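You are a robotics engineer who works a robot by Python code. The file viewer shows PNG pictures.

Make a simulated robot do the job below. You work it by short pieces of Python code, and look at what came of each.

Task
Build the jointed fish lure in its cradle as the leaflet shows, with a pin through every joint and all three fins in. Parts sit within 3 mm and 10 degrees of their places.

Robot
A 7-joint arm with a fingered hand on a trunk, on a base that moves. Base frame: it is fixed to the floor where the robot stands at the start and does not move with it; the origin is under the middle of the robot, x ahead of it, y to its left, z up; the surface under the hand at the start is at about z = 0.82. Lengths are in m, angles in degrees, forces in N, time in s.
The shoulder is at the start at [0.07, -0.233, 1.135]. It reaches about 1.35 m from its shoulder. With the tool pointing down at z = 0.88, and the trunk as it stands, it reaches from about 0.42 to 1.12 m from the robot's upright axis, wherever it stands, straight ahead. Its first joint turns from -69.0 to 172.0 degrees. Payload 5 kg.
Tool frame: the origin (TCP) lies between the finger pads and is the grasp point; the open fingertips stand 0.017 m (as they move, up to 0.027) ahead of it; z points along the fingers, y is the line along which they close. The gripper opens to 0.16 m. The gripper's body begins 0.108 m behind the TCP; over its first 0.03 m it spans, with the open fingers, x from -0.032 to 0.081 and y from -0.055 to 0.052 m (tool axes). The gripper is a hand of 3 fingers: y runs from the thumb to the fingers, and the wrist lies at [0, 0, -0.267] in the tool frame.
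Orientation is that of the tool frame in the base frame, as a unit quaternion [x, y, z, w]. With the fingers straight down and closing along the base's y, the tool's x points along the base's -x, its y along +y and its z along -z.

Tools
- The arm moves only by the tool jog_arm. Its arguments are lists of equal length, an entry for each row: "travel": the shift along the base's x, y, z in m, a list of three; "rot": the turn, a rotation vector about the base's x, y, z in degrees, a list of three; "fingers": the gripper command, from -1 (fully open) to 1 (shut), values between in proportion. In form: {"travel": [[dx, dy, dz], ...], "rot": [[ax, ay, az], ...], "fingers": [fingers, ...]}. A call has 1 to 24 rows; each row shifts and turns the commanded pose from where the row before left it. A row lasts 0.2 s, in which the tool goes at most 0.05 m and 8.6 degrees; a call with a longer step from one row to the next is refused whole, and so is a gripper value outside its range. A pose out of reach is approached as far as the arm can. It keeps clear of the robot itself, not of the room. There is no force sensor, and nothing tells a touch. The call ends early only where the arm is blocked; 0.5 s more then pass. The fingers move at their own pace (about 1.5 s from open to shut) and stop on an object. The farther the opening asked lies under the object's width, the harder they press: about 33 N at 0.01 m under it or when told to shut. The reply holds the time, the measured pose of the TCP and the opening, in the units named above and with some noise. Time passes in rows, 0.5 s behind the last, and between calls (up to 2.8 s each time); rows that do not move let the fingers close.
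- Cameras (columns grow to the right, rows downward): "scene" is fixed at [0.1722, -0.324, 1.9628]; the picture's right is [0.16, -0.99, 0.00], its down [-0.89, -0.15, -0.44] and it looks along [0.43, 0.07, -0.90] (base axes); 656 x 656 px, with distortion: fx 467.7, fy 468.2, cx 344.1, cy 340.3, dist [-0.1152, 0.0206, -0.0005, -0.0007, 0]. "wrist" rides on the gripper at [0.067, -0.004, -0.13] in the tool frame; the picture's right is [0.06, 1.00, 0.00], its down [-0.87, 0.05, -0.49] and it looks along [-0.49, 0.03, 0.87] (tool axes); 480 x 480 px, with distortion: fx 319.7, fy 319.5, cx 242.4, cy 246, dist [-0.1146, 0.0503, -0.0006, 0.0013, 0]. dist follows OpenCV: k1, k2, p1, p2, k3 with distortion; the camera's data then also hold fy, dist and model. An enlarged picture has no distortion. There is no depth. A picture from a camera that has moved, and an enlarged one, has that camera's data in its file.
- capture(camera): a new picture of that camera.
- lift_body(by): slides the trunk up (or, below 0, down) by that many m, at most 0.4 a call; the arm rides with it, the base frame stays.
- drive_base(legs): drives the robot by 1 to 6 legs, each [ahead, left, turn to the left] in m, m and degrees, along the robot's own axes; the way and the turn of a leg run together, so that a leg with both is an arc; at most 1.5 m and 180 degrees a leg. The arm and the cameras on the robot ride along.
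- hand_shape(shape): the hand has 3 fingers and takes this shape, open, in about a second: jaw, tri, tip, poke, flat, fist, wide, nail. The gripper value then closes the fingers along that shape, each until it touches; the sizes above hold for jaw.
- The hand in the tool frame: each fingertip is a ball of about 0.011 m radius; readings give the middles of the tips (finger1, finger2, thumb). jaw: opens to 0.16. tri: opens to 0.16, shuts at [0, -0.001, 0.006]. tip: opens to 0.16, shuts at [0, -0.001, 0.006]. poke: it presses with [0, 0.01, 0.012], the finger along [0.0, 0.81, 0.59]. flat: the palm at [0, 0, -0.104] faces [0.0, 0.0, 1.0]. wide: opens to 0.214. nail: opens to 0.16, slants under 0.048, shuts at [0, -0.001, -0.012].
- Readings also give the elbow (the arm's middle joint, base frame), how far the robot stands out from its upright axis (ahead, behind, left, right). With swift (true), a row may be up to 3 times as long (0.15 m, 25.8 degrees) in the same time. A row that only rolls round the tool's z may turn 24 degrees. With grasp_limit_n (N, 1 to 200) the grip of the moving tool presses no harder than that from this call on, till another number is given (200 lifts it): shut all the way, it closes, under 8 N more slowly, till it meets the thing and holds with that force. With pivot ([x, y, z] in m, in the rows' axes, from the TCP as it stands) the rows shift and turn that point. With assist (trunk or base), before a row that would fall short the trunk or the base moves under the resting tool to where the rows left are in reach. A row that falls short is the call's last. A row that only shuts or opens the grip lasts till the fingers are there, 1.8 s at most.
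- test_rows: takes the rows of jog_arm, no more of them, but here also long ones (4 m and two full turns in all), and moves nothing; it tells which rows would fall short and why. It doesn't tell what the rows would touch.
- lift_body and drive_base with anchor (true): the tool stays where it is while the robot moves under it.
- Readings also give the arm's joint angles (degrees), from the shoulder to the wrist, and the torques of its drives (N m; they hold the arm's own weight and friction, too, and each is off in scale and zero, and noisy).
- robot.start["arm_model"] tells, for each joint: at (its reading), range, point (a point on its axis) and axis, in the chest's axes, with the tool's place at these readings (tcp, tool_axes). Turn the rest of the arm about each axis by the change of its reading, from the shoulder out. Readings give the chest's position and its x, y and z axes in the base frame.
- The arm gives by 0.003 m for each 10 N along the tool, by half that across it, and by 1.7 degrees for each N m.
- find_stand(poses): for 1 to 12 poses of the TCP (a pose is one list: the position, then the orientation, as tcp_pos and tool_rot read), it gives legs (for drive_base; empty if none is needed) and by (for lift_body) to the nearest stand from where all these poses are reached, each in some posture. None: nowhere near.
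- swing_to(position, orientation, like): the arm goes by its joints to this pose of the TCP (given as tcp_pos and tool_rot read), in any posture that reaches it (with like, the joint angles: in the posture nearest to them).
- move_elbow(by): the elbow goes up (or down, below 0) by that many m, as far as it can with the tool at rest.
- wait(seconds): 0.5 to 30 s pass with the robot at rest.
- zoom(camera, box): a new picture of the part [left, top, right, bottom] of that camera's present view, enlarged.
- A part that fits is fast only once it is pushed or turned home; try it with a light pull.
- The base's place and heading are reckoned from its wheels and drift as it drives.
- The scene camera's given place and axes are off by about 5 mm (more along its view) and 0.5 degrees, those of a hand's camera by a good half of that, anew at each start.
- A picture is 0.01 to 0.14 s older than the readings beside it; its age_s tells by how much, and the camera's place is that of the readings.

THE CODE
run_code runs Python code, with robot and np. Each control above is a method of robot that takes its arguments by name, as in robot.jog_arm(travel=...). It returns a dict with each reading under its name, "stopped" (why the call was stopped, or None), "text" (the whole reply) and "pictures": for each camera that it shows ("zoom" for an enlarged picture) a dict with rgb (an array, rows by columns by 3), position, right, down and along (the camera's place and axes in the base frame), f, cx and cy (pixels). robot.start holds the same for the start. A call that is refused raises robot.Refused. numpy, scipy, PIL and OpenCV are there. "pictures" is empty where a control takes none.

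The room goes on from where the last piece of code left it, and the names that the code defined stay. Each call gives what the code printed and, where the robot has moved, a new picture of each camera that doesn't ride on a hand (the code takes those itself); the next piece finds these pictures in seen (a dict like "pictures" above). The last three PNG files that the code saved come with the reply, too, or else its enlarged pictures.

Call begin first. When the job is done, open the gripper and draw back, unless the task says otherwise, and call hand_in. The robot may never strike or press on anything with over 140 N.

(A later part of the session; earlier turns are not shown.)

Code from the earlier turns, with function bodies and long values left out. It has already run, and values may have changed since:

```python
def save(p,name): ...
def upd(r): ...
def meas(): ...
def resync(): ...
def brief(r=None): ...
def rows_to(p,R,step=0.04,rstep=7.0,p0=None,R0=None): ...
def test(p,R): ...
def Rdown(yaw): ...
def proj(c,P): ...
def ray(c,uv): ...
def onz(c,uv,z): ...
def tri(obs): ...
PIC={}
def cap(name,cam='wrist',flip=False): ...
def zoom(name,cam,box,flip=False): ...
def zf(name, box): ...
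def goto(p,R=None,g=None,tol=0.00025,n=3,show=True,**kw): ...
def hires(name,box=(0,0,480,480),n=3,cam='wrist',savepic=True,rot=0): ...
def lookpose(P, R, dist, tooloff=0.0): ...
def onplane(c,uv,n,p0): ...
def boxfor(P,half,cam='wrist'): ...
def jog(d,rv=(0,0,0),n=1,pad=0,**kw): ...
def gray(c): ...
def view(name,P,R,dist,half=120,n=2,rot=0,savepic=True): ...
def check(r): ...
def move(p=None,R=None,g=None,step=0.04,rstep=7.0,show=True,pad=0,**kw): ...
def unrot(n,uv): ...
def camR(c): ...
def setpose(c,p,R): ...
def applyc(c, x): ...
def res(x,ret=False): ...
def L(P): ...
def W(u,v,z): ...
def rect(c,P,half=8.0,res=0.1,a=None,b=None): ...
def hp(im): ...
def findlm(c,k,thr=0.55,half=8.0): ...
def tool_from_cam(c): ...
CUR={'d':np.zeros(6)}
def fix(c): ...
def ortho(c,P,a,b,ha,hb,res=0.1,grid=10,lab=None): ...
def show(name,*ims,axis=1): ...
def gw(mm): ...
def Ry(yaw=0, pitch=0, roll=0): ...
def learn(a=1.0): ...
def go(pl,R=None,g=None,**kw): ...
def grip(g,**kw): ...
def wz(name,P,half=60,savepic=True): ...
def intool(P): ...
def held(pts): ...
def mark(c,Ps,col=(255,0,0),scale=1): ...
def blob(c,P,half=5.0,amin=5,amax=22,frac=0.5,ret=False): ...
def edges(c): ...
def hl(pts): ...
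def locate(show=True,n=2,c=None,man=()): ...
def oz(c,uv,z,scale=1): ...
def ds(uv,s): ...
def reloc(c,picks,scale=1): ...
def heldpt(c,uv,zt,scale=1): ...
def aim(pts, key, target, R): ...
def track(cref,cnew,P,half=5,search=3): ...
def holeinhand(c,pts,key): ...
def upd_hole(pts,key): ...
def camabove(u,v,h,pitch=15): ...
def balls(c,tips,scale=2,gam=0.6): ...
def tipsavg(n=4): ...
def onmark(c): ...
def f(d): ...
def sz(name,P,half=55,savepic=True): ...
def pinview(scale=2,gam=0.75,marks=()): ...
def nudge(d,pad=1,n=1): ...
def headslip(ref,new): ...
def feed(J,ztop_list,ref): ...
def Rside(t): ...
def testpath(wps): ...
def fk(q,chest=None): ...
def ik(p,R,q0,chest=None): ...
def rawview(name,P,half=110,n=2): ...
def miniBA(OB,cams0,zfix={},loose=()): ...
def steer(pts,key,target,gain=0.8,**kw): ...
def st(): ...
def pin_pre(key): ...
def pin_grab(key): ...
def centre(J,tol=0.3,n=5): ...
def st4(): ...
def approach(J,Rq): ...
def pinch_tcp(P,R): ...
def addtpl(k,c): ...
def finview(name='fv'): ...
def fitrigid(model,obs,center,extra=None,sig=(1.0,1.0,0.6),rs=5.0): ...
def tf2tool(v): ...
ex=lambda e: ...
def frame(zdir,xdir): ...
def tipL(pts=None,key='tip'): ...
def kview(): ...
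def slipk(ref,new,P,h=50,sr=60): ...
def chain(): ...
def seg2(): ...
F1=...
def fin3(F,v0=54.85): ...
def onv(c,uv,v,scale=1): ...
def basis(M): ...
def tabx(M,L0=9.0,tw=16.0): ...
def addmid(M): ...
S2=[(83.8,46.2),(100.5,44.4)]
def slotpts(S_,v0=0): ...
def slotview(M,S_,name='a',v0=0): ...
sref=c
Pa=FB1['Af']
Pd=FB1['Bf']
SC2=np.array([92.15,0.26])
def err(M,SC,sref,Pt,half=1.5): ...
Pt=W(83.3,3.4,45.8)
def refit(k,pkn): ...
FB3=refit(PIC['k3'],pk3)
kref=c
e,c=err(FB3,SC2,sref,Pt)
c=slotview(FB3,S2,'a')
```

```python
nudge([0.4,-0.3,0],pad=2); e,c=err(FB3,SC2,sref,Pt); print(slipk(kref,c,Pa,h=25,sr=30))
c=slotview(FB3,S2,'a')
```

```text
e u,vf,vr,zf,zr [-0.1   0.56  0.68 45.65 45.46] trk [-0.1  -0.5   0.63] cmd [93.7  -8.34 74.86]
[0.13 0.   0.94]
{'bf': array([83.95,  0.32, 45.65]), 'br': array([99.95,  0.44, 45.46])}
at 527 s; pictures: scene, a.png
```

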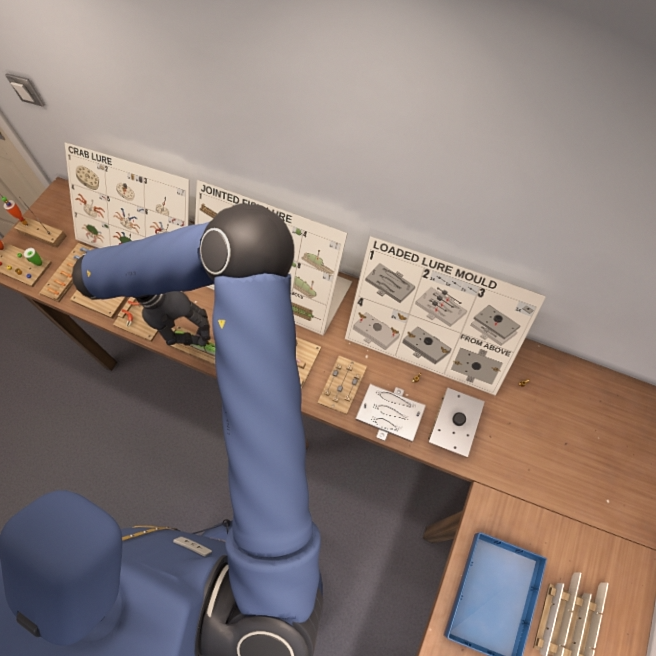

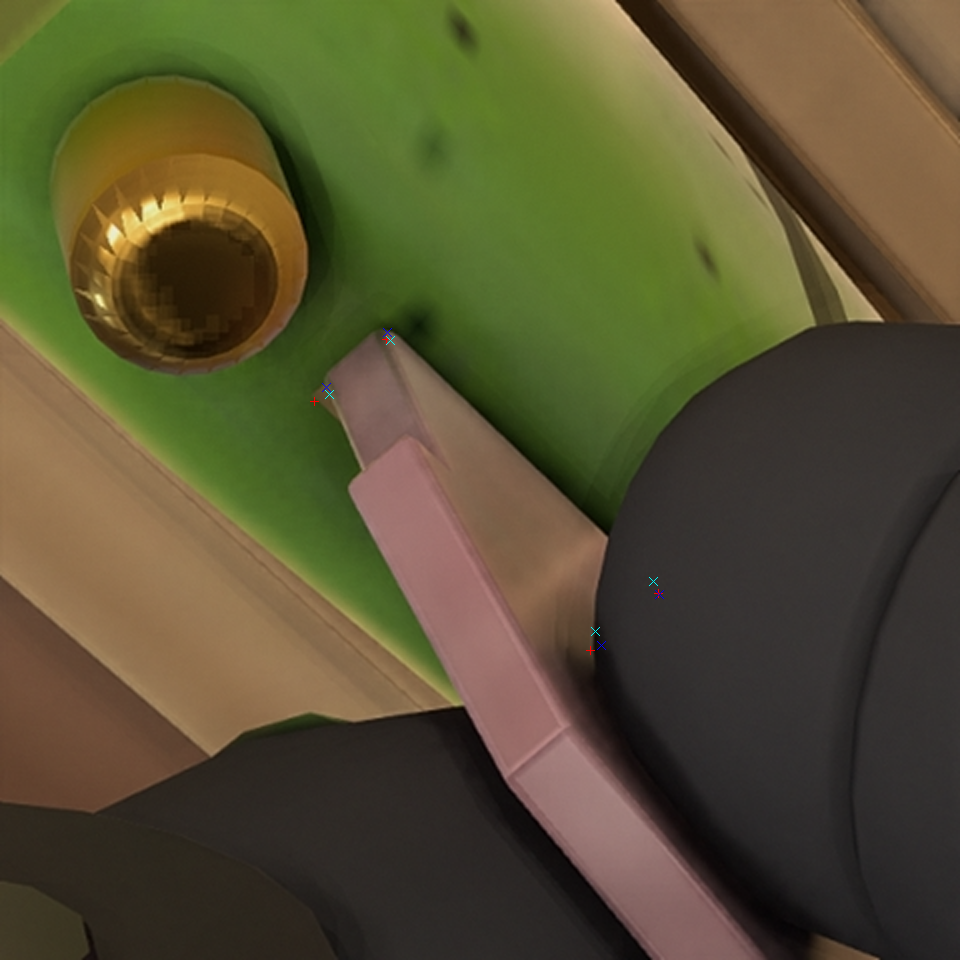

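```python
nudge([0.25,-0.1,0.5],pad=2); e,c=err(FB3,SC2,sref,Pt); print(slipk(kref,c,Pa,h=25,sr=30))
c=slotview(FB3,S2,'a')
```

```text
e u,vf,vr,zf,zr [ 0.45 -0.94 -0.82 45.72 45.56] trk [-0.5  -0.    0.59] cmd [93.95 -8.44 75.36]
[ 0.61 -0.54  0.92]
{'bf': array([84.1 , -0.68, 45.72]), 'br': array([100.1 ,  -0.56,  45.56])}
at 527 s; pictures: scene, a.png
```

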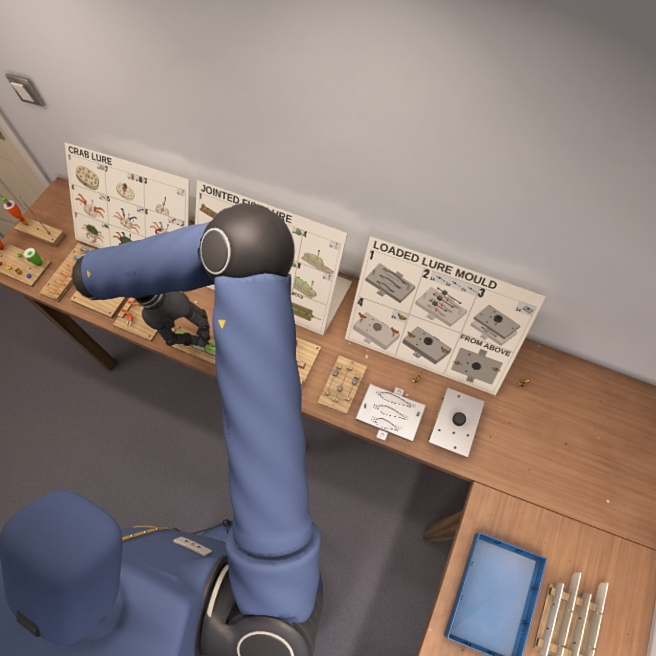

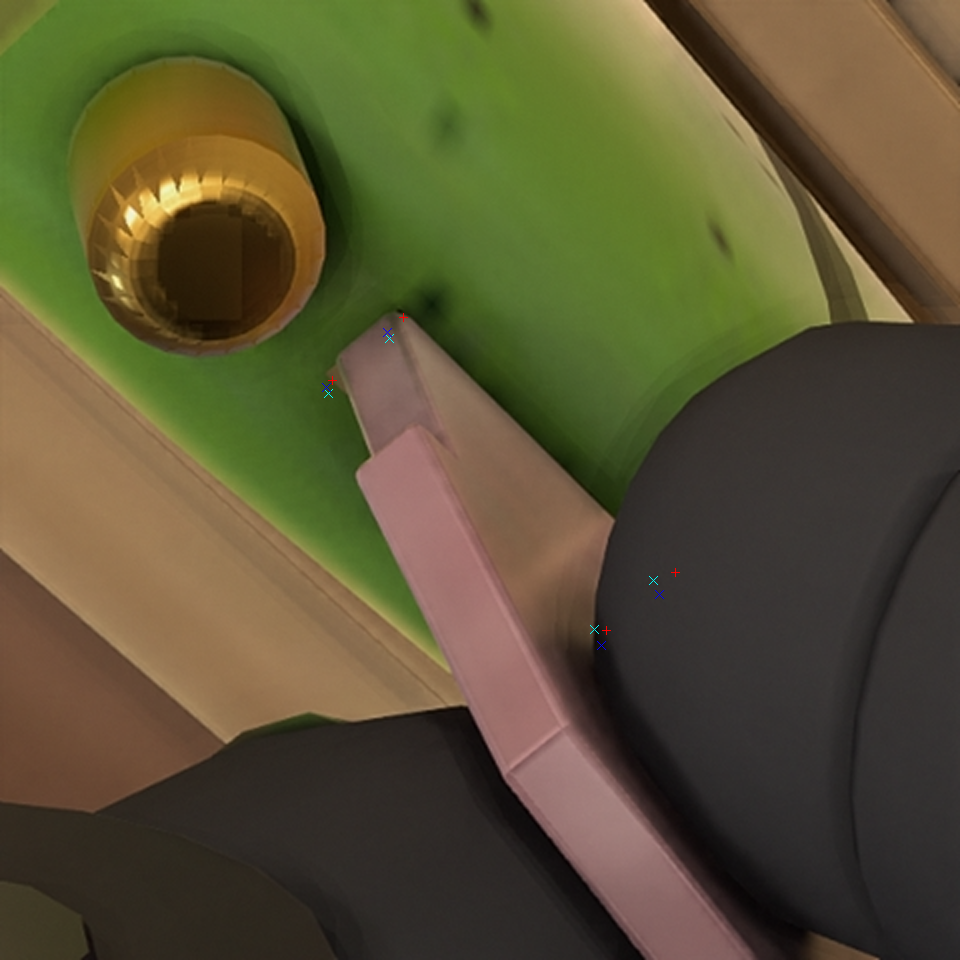

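```python
nudge([0,0,3],n=2,pad=2); locate()
k=fix(robot.zoom(camera='wrist',box=[205,165,275,235])['pictures']['zoom']); PIC['k4']=k
show('b',mark(k,list(held(FB3).values()),scale=2)); print(np.round(np.array(robot.wait(seconds=0.5)['fingertips'])*1e3,1).tolist())
```

```text
loc [98.58 -4.51 75.46] read [97.4 -4.3 75.9] cmd [94.  -8.4 78.4] rot [-18.55 -11.43 135.37] ['sHN'] 8 res 1.1
[[15.3, 7.6, 6.0], [-14.7, 5.3, 6.2], [-0.1, -9.4, 4.0]]
at 529 s; pictures: scene, b.png
```

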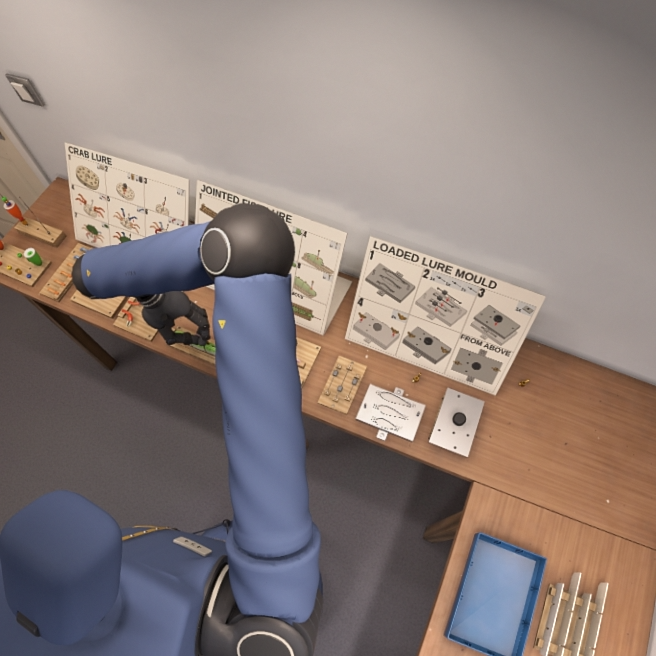

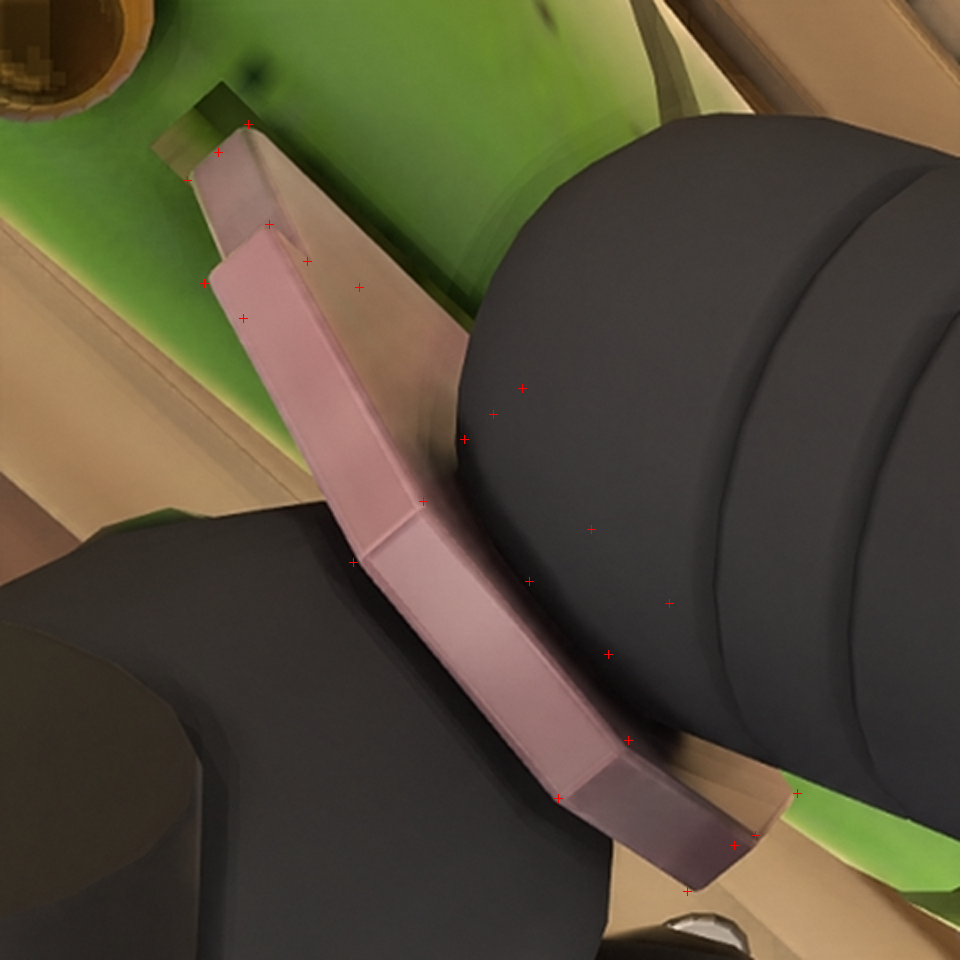

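```python
e,c=err(FB3,SC2,sref,Pt); print(CUR['ob'] and [k for k,o in CUR['ob']])
nudge([-0.5*(e[0]-0.7),-0.5*e[1],-0.8],pad=2); e,c=err(FB3,SC2,sref,Pt); print([k for k,o in CUR['ob']],slipk(kref,c,Pa,h=25,sr=30))
c=slotview(FB3,S2,'a')
```

```text
e u,vf,vr,zf,zr [ 0.64  0.23  0.35 48.24 48.07] trk [-0.2  -0.1   0.97] cmd [93.95 -8.44 78.36]
['sHN', 'kHF']
e u,vf,vr,zf,zr [ 0.63  0.22  0.34 48.25 48.08] trk [-0.2  -0.1   0.97] cmd [93.98 -8.56 77.56]
['sHN', 'kHF'] [ 0.   -0.07  0.98]
{'bf': array([84.58,  0.38, 48.25]), 'br': array([100.58,   0.5 ,  48.08])}
at 530 s; pictures: scene, a.png
```

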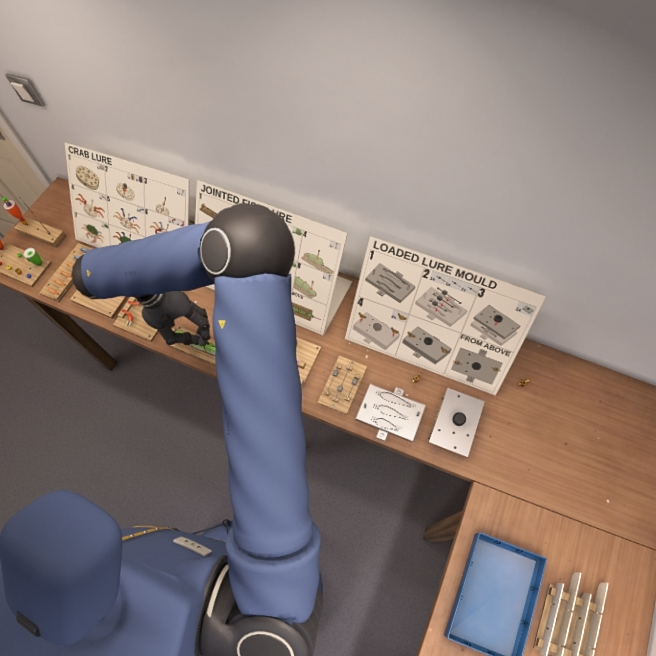

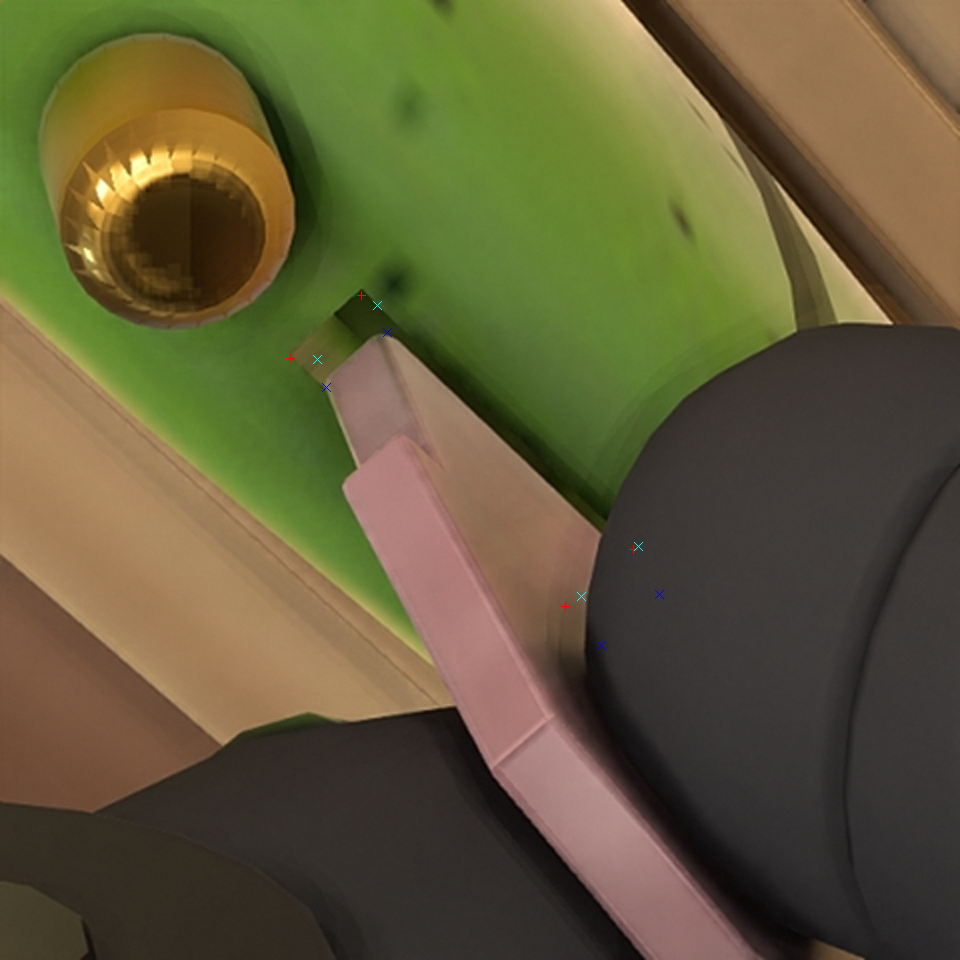

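```python
kref=c
nudge([0,-0.05,-1.3],pad=2); e,c=err(FB3,SC2,sref,Pt); print([k for k,o in CUR['ob']],slipk(kref,c,Pa,h=25,sr=30))
c=slotview(FB3,S2,'a')
```

```text
e u,vf,vr,zf,zr [ 0.74 -0.04  0.09 45.73 45.58] trk [-0.5  -0.2   0.93] cmd [93.98 -8.61 76.26]
['sHN', 'kHF'] [0.   0.07 0.96]
{'bf': array([84.39,  0.02, 45.73]), 'br': array([100.39,   0.15,  45.58])}
at 530 s; pictures: scene, a.png
```

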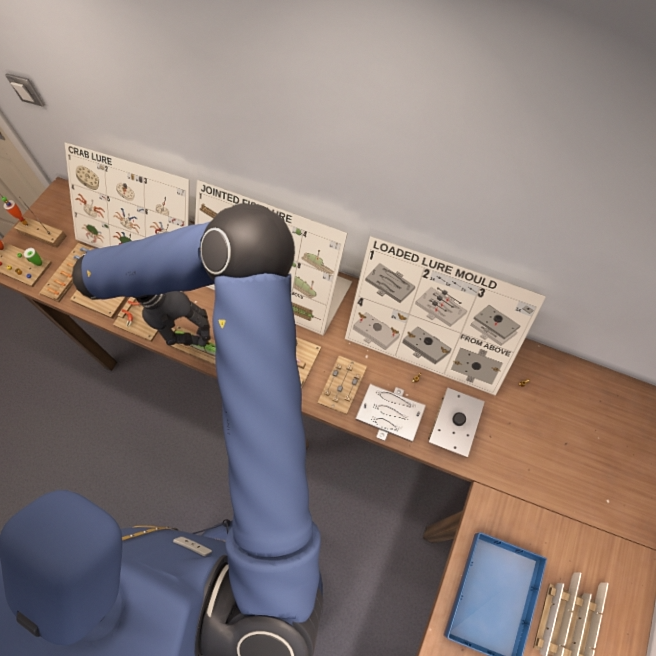

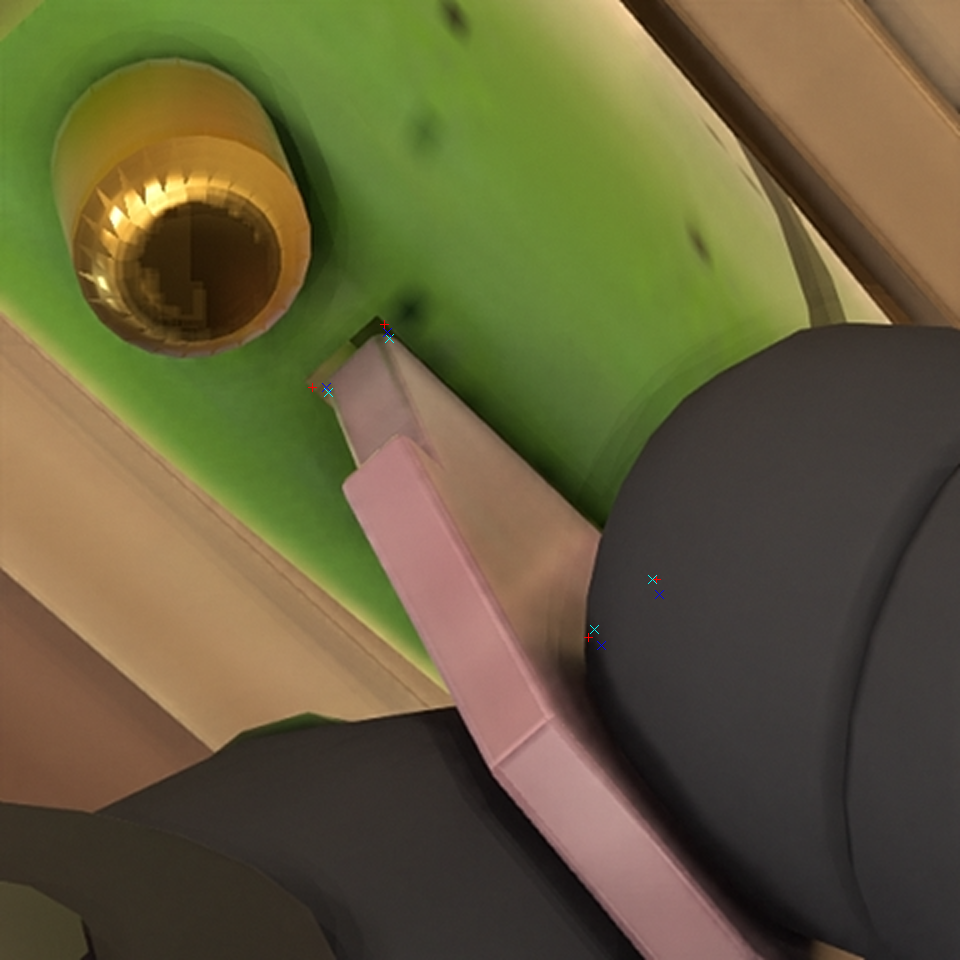

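```python
nudge([-0.5,0,-0.6],pad=2); e,c=err(FB3,SC2,sref,Pt); print([k for k,o in CUR['ob']],slipk(kref,c,Pa,h=25,sr=30),slipk(kref,c,Pd,h=25,sr=30))
c=slotview(FB3,S2,'a')
nudge([0,0,-1.0],pad=2); e,c=err(FB3,SC2,sref,Pt); print([k for k,o in CUR['ob']],slipk(kref,c,Pa,h=25,sr=30),slipk(kref,c,Pd,h=25,sr=30))
c=slotview(FB3,S2,'b')
```

```text
e u,vf,vr,zf,zr [ 0.63 -0.26 -0.13 45.8  45.65] trk [-0.5  -0.2   0.97] cmd [93.48 -8.61 75.66]
['sHN', 'kHF'] [0.   0.07 0.96] [0. 0. 1.]
{'bf': array([84.28, -0.2 , 45.8 ]), 'br': array([100.28,  -0.07,  45.65])}
e u,vf,vr,zf,zr [ 0.43 -0.44 -0.31 44.91 44.75] trk [-0.3  -0.1   0.96] cmd [93.48 -8.61 74.66]
['sHN', 'kHF'] [0.   0.34 0.9 ] [ 0.   -0.07  1.  ]
{'bf': array([84.28, -0.28, 44.91]), 'br': array([100.28,  -0.15,  44.75])}
at 532 s; pictures: scene, a.png, b.png
```

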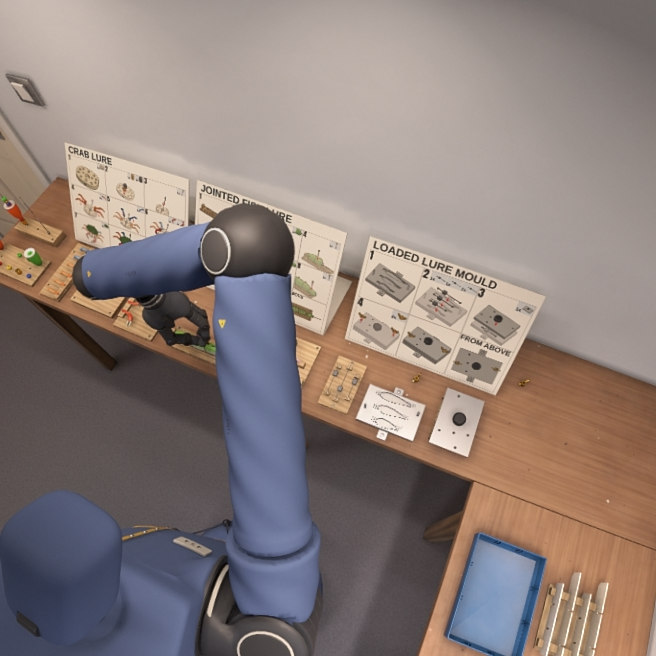

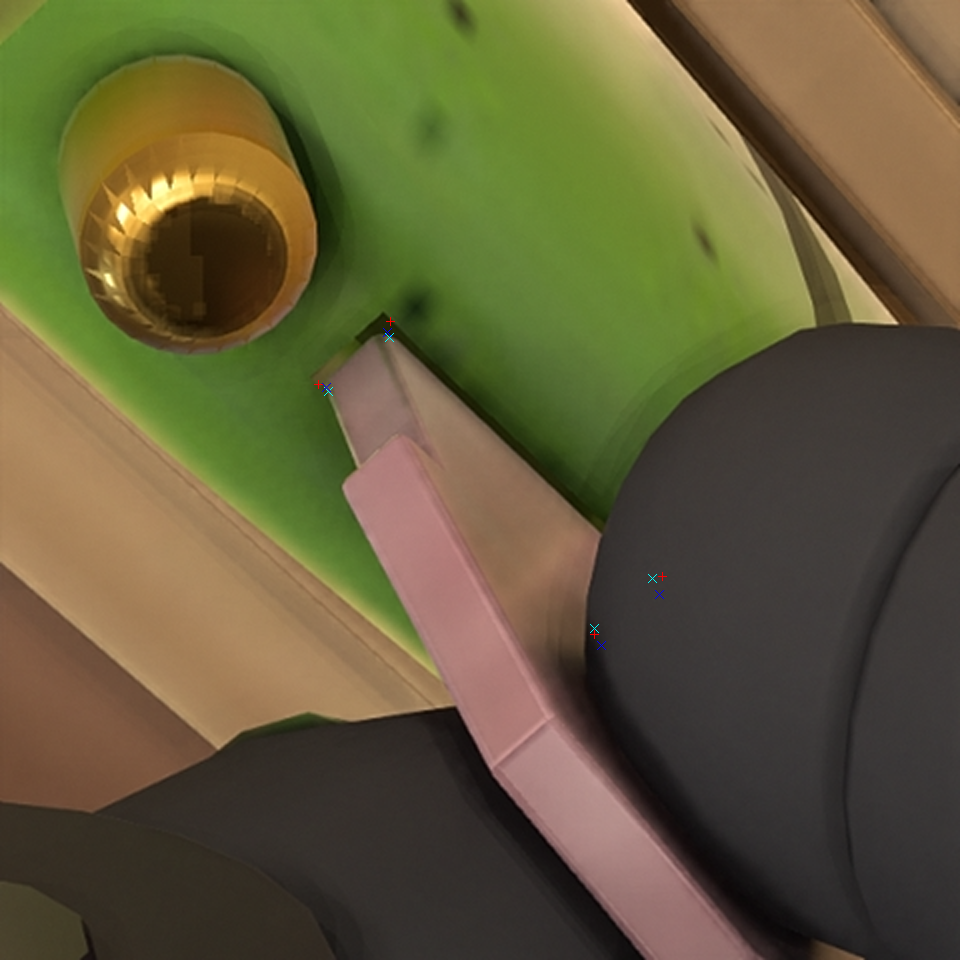

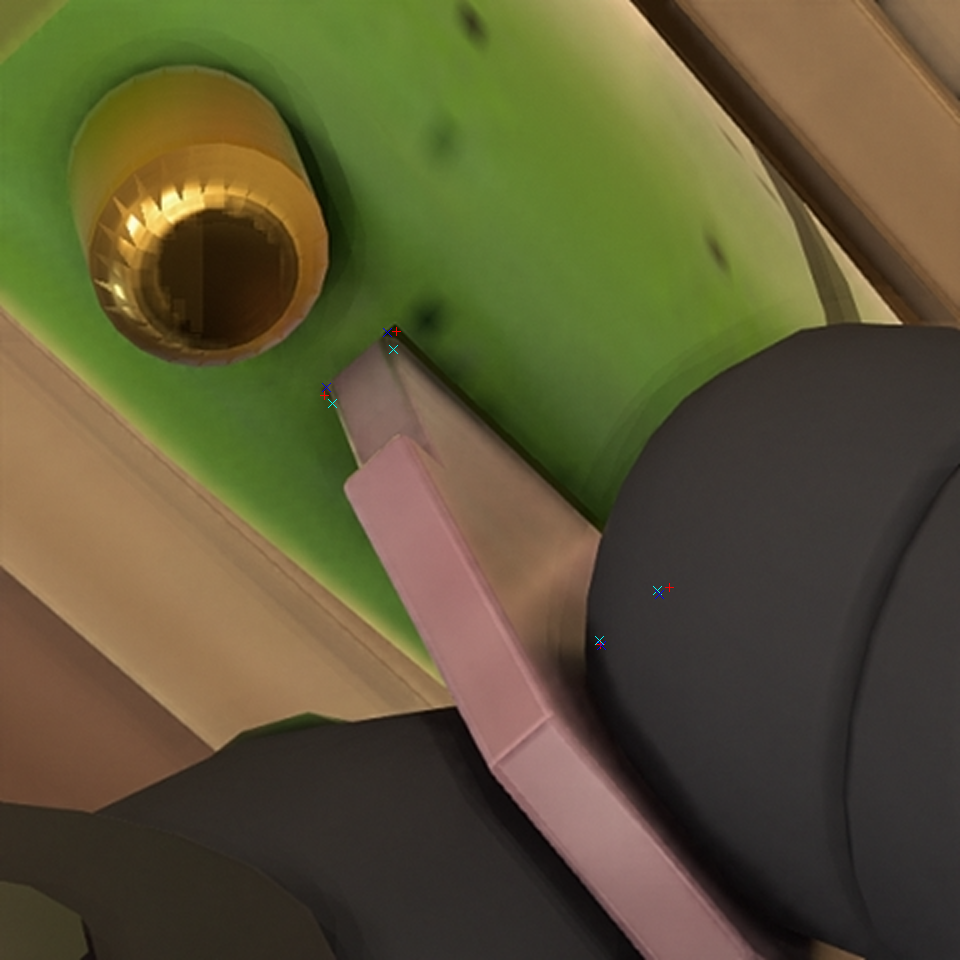

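```python
def down(M,SC,d,n,Pd,tu=0.1,gain=0.3,lim=0.35):
    for i in range(n):
        global e,c
        nudge([np.clip(-gain*(e[0]-tu),-.3,.3),np.clip(-gain*e[1],-.3,.3),-d],pad=2); e,c=err(M,SC,sref,Pt); s=slipk(kref,c,Pd,h=25,sr=30); print('  slip',s)
        if np.hypot(s[0],s[1])>lim: print('slip!'); break
nudge([-0.25,0.1,0],pad=1)
down(FB3,SC2,1.0,3,Pd)
c=slotview(FB3,S2,'a')
```

```text
e u,vf,vr,zf,zr [ 0.25 -0.51 -0.39 43.96 43.77] trk [-0.1  -0.2   0.93] cmd [93.13 -8.37 73.66]
  slip [ 0.   -0.07  1.  ]
e u,vf,vr,zf,zr [ 0.27 -0.52 -0.39 42.78 42.62] trk [-0.3  -0.3   0.89] cmd [93.09 -8.22 72.66]
  slip [ 0.   -0.07  1.  ]
e u,vf,vr,zf,zr [ 0.3   0.06  0.18 41.64 41.47] trk [-0.8  -0.2   0.85] cmd [93.04 -8.07 71.66]
  slip [0.2  0.27 0.99]
{'bf': array([83.65,  0.12, 41.64]), 'br': array([99.65,  0.24, 41.47])}
at 534 s; pictures: scene, a.png
```

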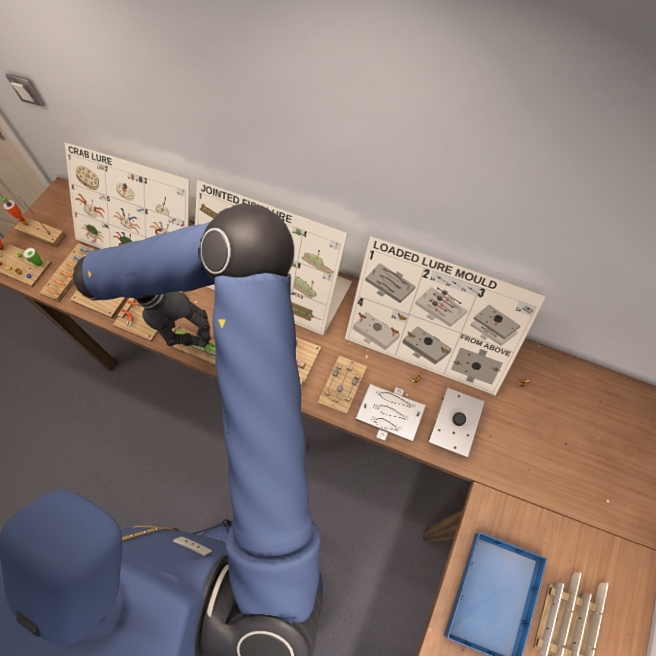

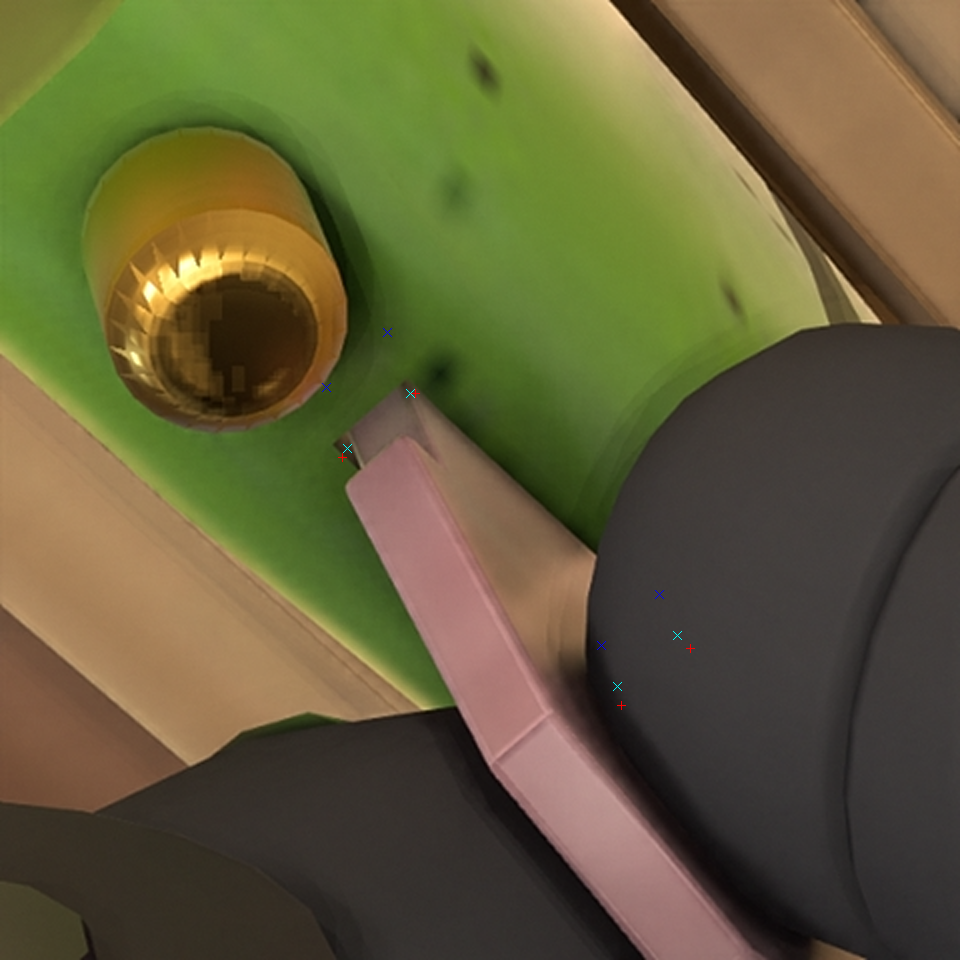

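```python
for nm,t in [('f1',(15.3,7.0,6)),('f2',(-14.7,5.3,6.2)),('th',(-0.1,-9.4,4))]: print(nm,L(CUR['p']+CUR['R'].apply(np.array(t)/1e3)).round(1))
nudge([0.45,-0.1,-1.0],pad=2); e,c=err(FB3,SC2,sref,Pt); print(slipk(kref,c,Pd,h=25,sr=30))
for i in range(3):
    nudge([0,0,-1.0],pad=2); e,c=err(FB3,SC2,sref,Pt); s=slipk(kref,c,Pd,h=25,sr=30); print(s)
    if np.hypot(s[0],s[1])>0.5: break
c=slotview(FB3,S2,'a')
```

```text
f1 [93.3 11.4 63.5]
f2 [113.2 -10.5  68.1]
th [ 92.8 -11.1  64.2]
e u,vf,vr,zf,zr [ 1.5  -0.31 -0.19 39.56 39.38] trk [-1.3  -0.3   0.95] cmd [93.49 -8.17 70.66]
[0.   0.   0.99]
e u,vf,vr,zf,zr [ 1.4  -0.21 -0.1  39.65 39.46] trk [-1.2  -0.3   0.93] cmd [93.49 -8.17 69.66]
[0.   0.   0.99]
e u,vf,vr,zf,zr [ 0.57 -0.21 -0.1  39.33 39.14] trk [-0.4  -0.1   0.94] cmd [93.49 -8.17 68.66]
[0.2  0.34 0.99]
e u,vf,vr,zf,zr [ 0.68 -0.37 -0.25 37.92 37.74] trk [-0.7  -0.3   0.89] cmd [93.49 -8.17 67.66]
[0.2  0.34 0.99]
{'bf': array([84.13, -0.41, 37.92]), 'br': array([100.13,  -0.29,  37.74])}
at 537 s; pictures: scene, a.png
```

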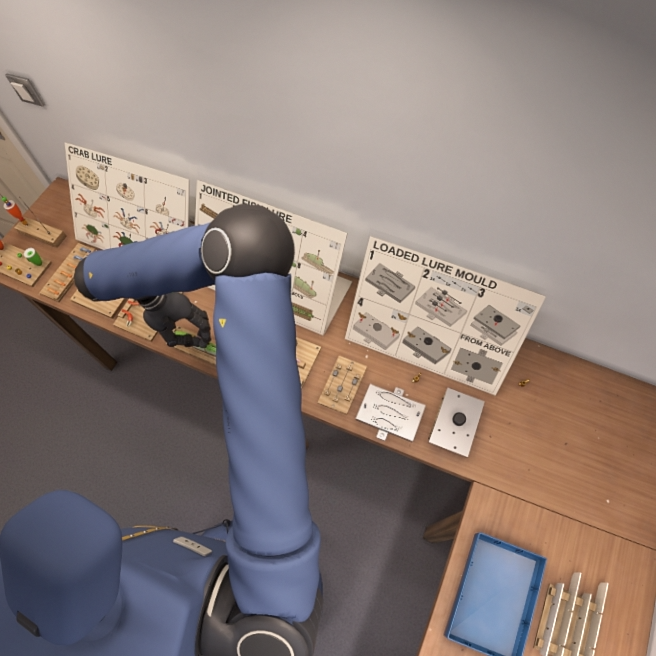

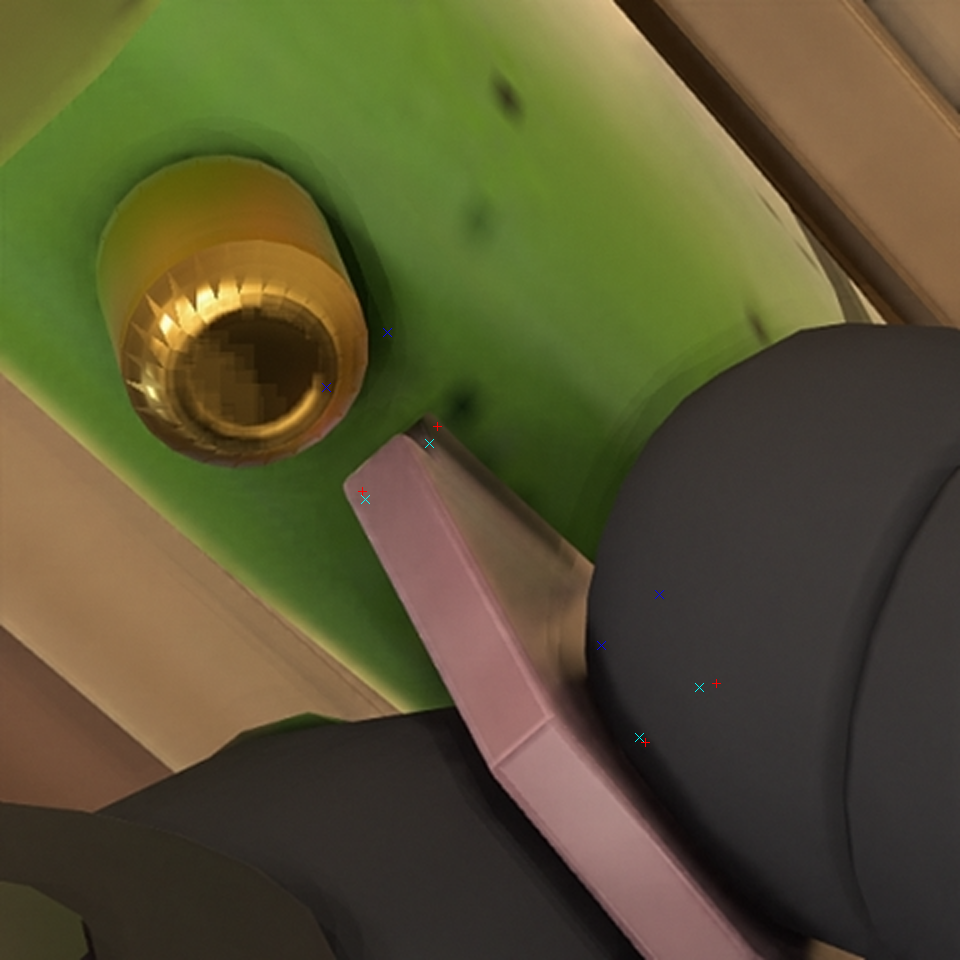

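```python
kr2=c; ims=[]
for i in range(3):
    nudge([0,0.1,-0.9],pad=2); e,c=err(FB3,SC2,sref,Pt); s=slipk(kr2,c,Pd,h=40,sr=30); s2=slipk(kr2,c,Pa,h=15,sr=30); print(s,s2); ims.append(c['rgb'])
    if np.hypot(s[0],s[1])>0.4: break
show('a',kr2['rgb'],*ims)
```

```text
e u,vf,vr,zf,zr [ 1.22 -0.35 -0.23 36.97 36.79] trk [-0.4  -0.1   0.95] cmd [93.49 -8.07 66.76]
[0. 0. 1.] [-0.07  0.07  0.89]
e u,vf,vr,zf,zr [ 0.42  0.02  0.13 36.5  36.3 ] trk [-0.1   0.3   0.57] cmd [93.49 -7.97 65.86]
[-0.07  0.    0.99] [0.   0.2  0.73]
e u,vf,vr,zf,zr [ 0.36 -0.19 -0.07 36.04 35.85] trk [-0.2   0.3   0.62] cmd [93.49 -7.87 64.96]
[-0.13  0.07  0.98] [0.94 0.94 0.71]
at 540 s; pictures: scene, a.png
```

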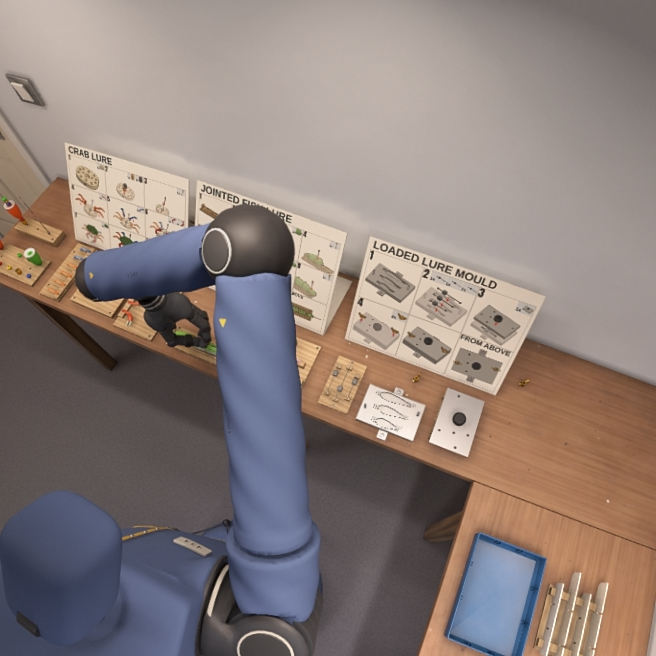

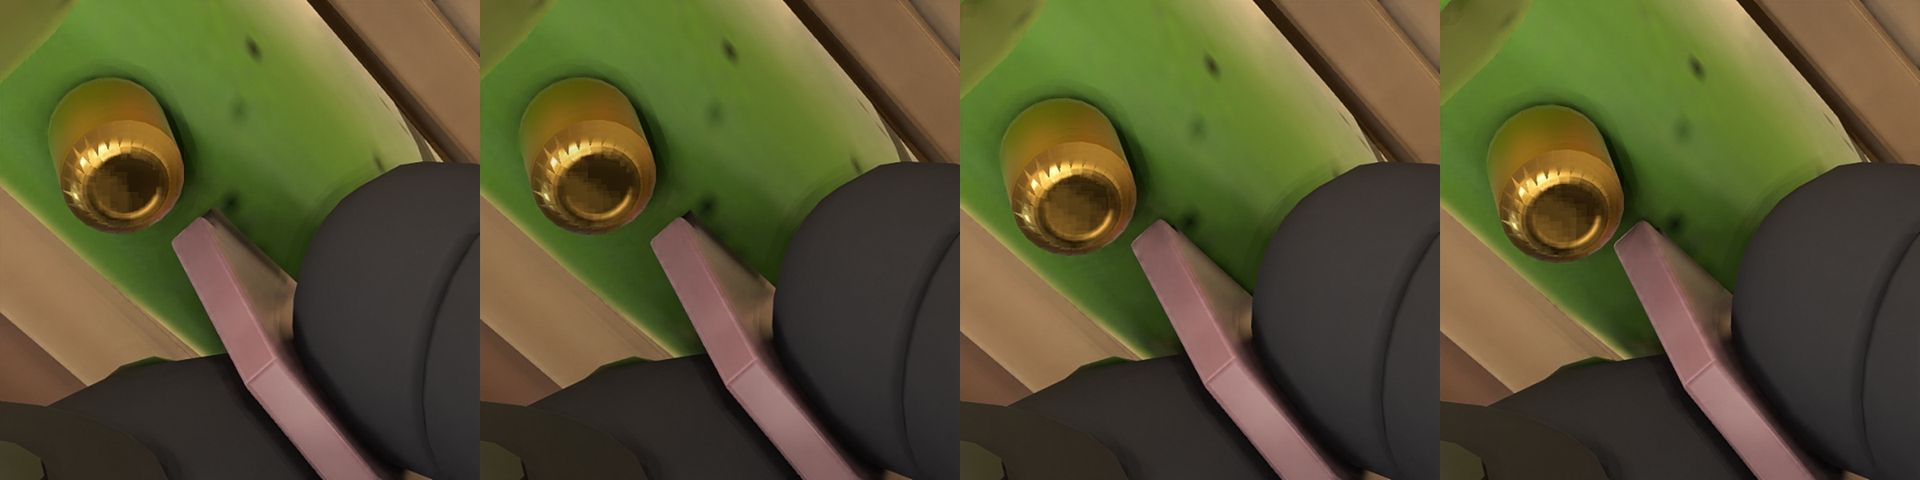

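```python
ims=[c['rgb']]
for i in range(2):
    nudge([0,0,-0.8],pad=2); e,c=err(FB3,SC2,sref,Pt); s=slipk(kr2,c,Pd,h=40,sr=30); print(s); ims.append(c['rgb'])
    if np.hypot(s[0],s[1])>0.4: break
show('a',*ims); show('b',mark(c,[],scale=2))
```

```text
e u,vf,vr,zf,zr [ 0.49 -0.31 -0.19 35.38 35.2 ] trk [-0.5   0.1   0.67] cmd [93.49 -7.87 64.16]
[-0.2   0.    0.97]
e u,vf,vr,zf,zr [ 0.05 -0.5  -0.39 34.29 34.1 ] trk [-0.2   0.2   0.75] cmd [93.49 -7.87 63.36]
[-0.47 -0.34  0.96]
at 543 s; pictures: scene, a.png, b.png
```

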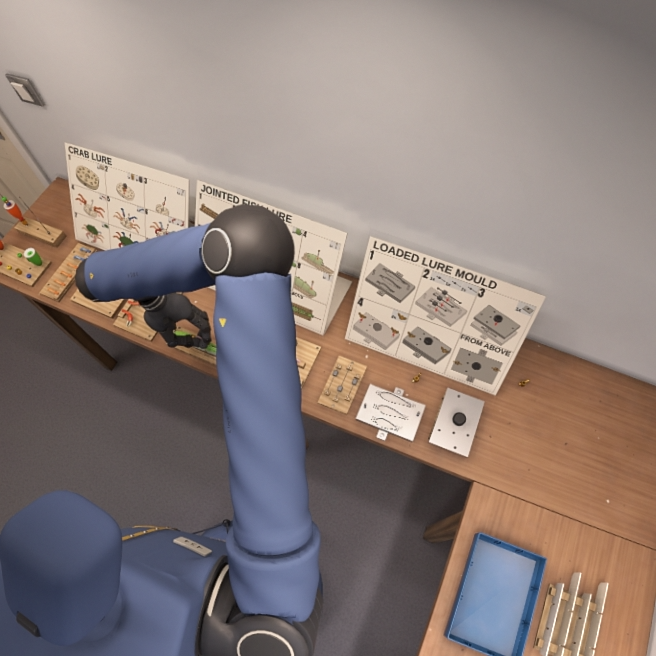

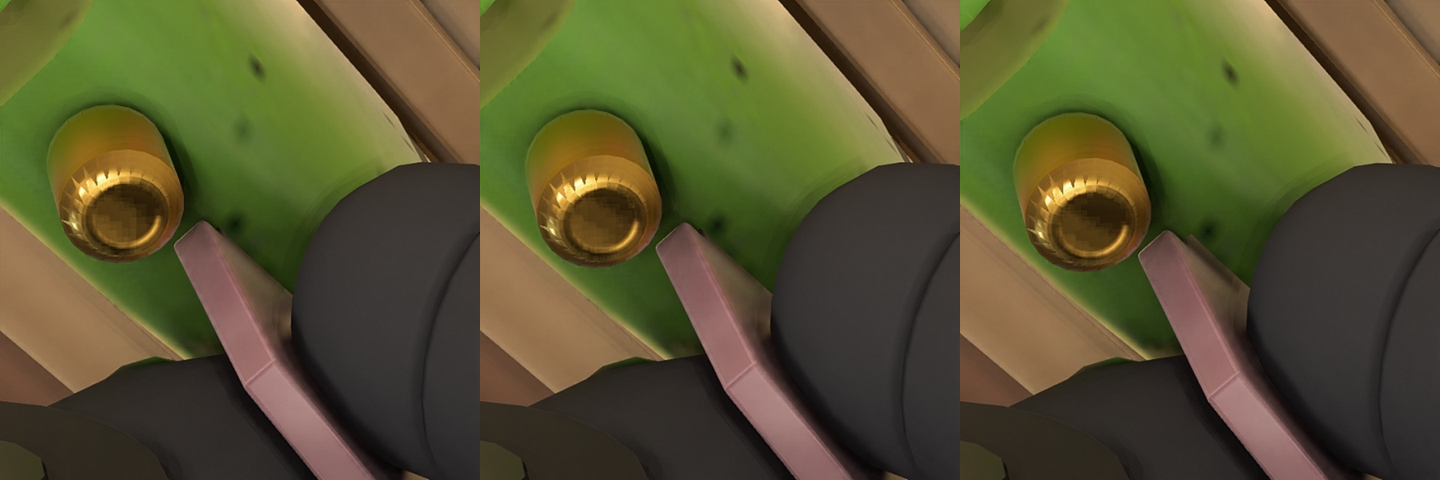

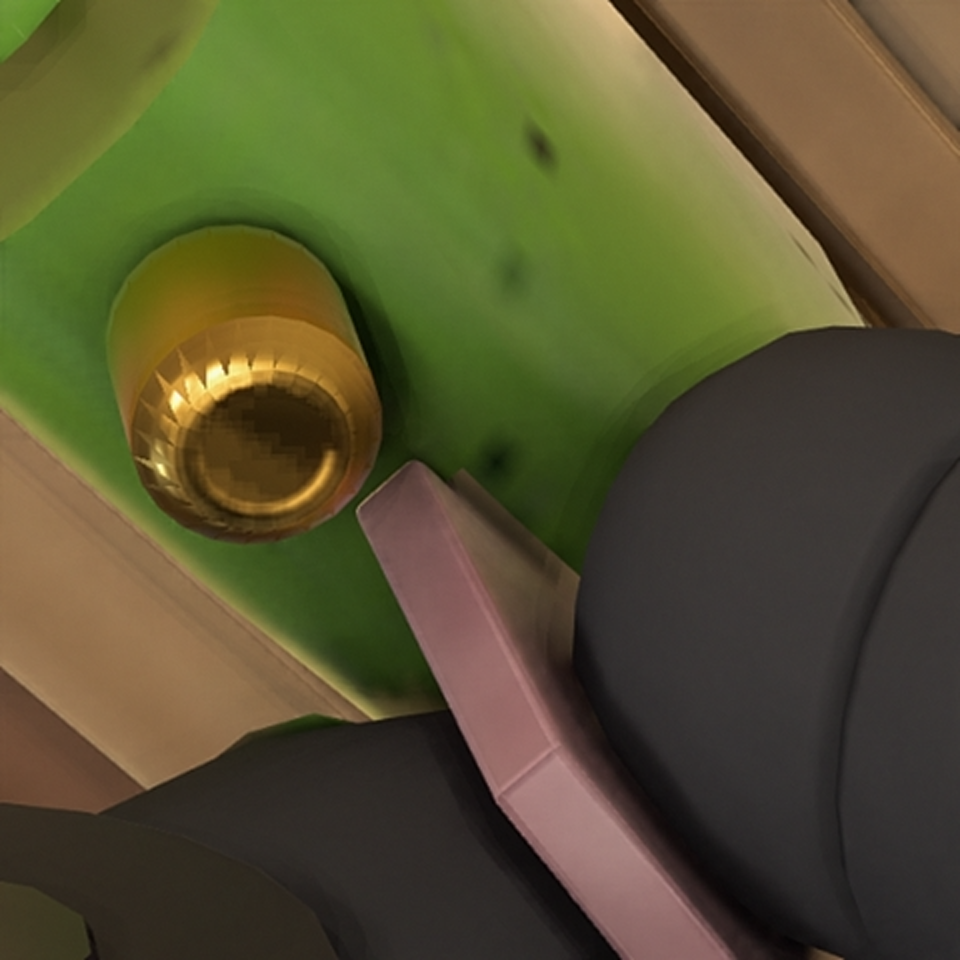

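```python
nudge([0,0.2,1.2],pad=2); e,c=err(FB3,SC2,sref,Pt); ims=[c['rgb']]
grip(gw(12)); locate(); ims.append(kview()['rgb'])
nudge([0,0,10],n=3); locate()
nudge([0,0,15],n=3); locate()
c=wz('a',W(95,0,50),60,False)
show('a',*ims)
fp=[W(p[0]-194.1,p[1]-54.85,p[2]+32.3) for p in fin3(F1).values()]
show('b',mark(c,fp,scale=2))
```

```text
e u,vf,vr,zf,zr [ 0.59 -0.36 -0.24 35.08 34.89] trk [-0.3  1.   0.9] cmd [93.49 -7.67 64.56]
w 0.014 [[15.1, 15.5, 5.6], [-15.4, 15.9, 6.7], [0.4, -18.2, 4.0]]
loc [98.41 -3.9  63.55] read [97.1 -5.5 63. ] cmd [93.5 -7.7 64.6] rot [-18.5  -11.57 135.34] ['sHN', 'kHF'] 9 res 0.7
loc [98.09 -4.57 73.27] read [98.  -5.1 73.1] cmd [93.5 -7.7 74.6] rot [-18.38 -11.66 135.35] ['sHN', 'sTN', 'kHF'] 9 res 1.5
loc [98.24 -3.99 88.89] read [97.3 -4.4 89.3] cmd [93.5 -7.7 89.6] rot [-18.52 -11.61 135.34] ['sHN', 'sTN', 'kHF'] 10 res 1.2
at 548 s; pictures: scene, a.png, b.png
```

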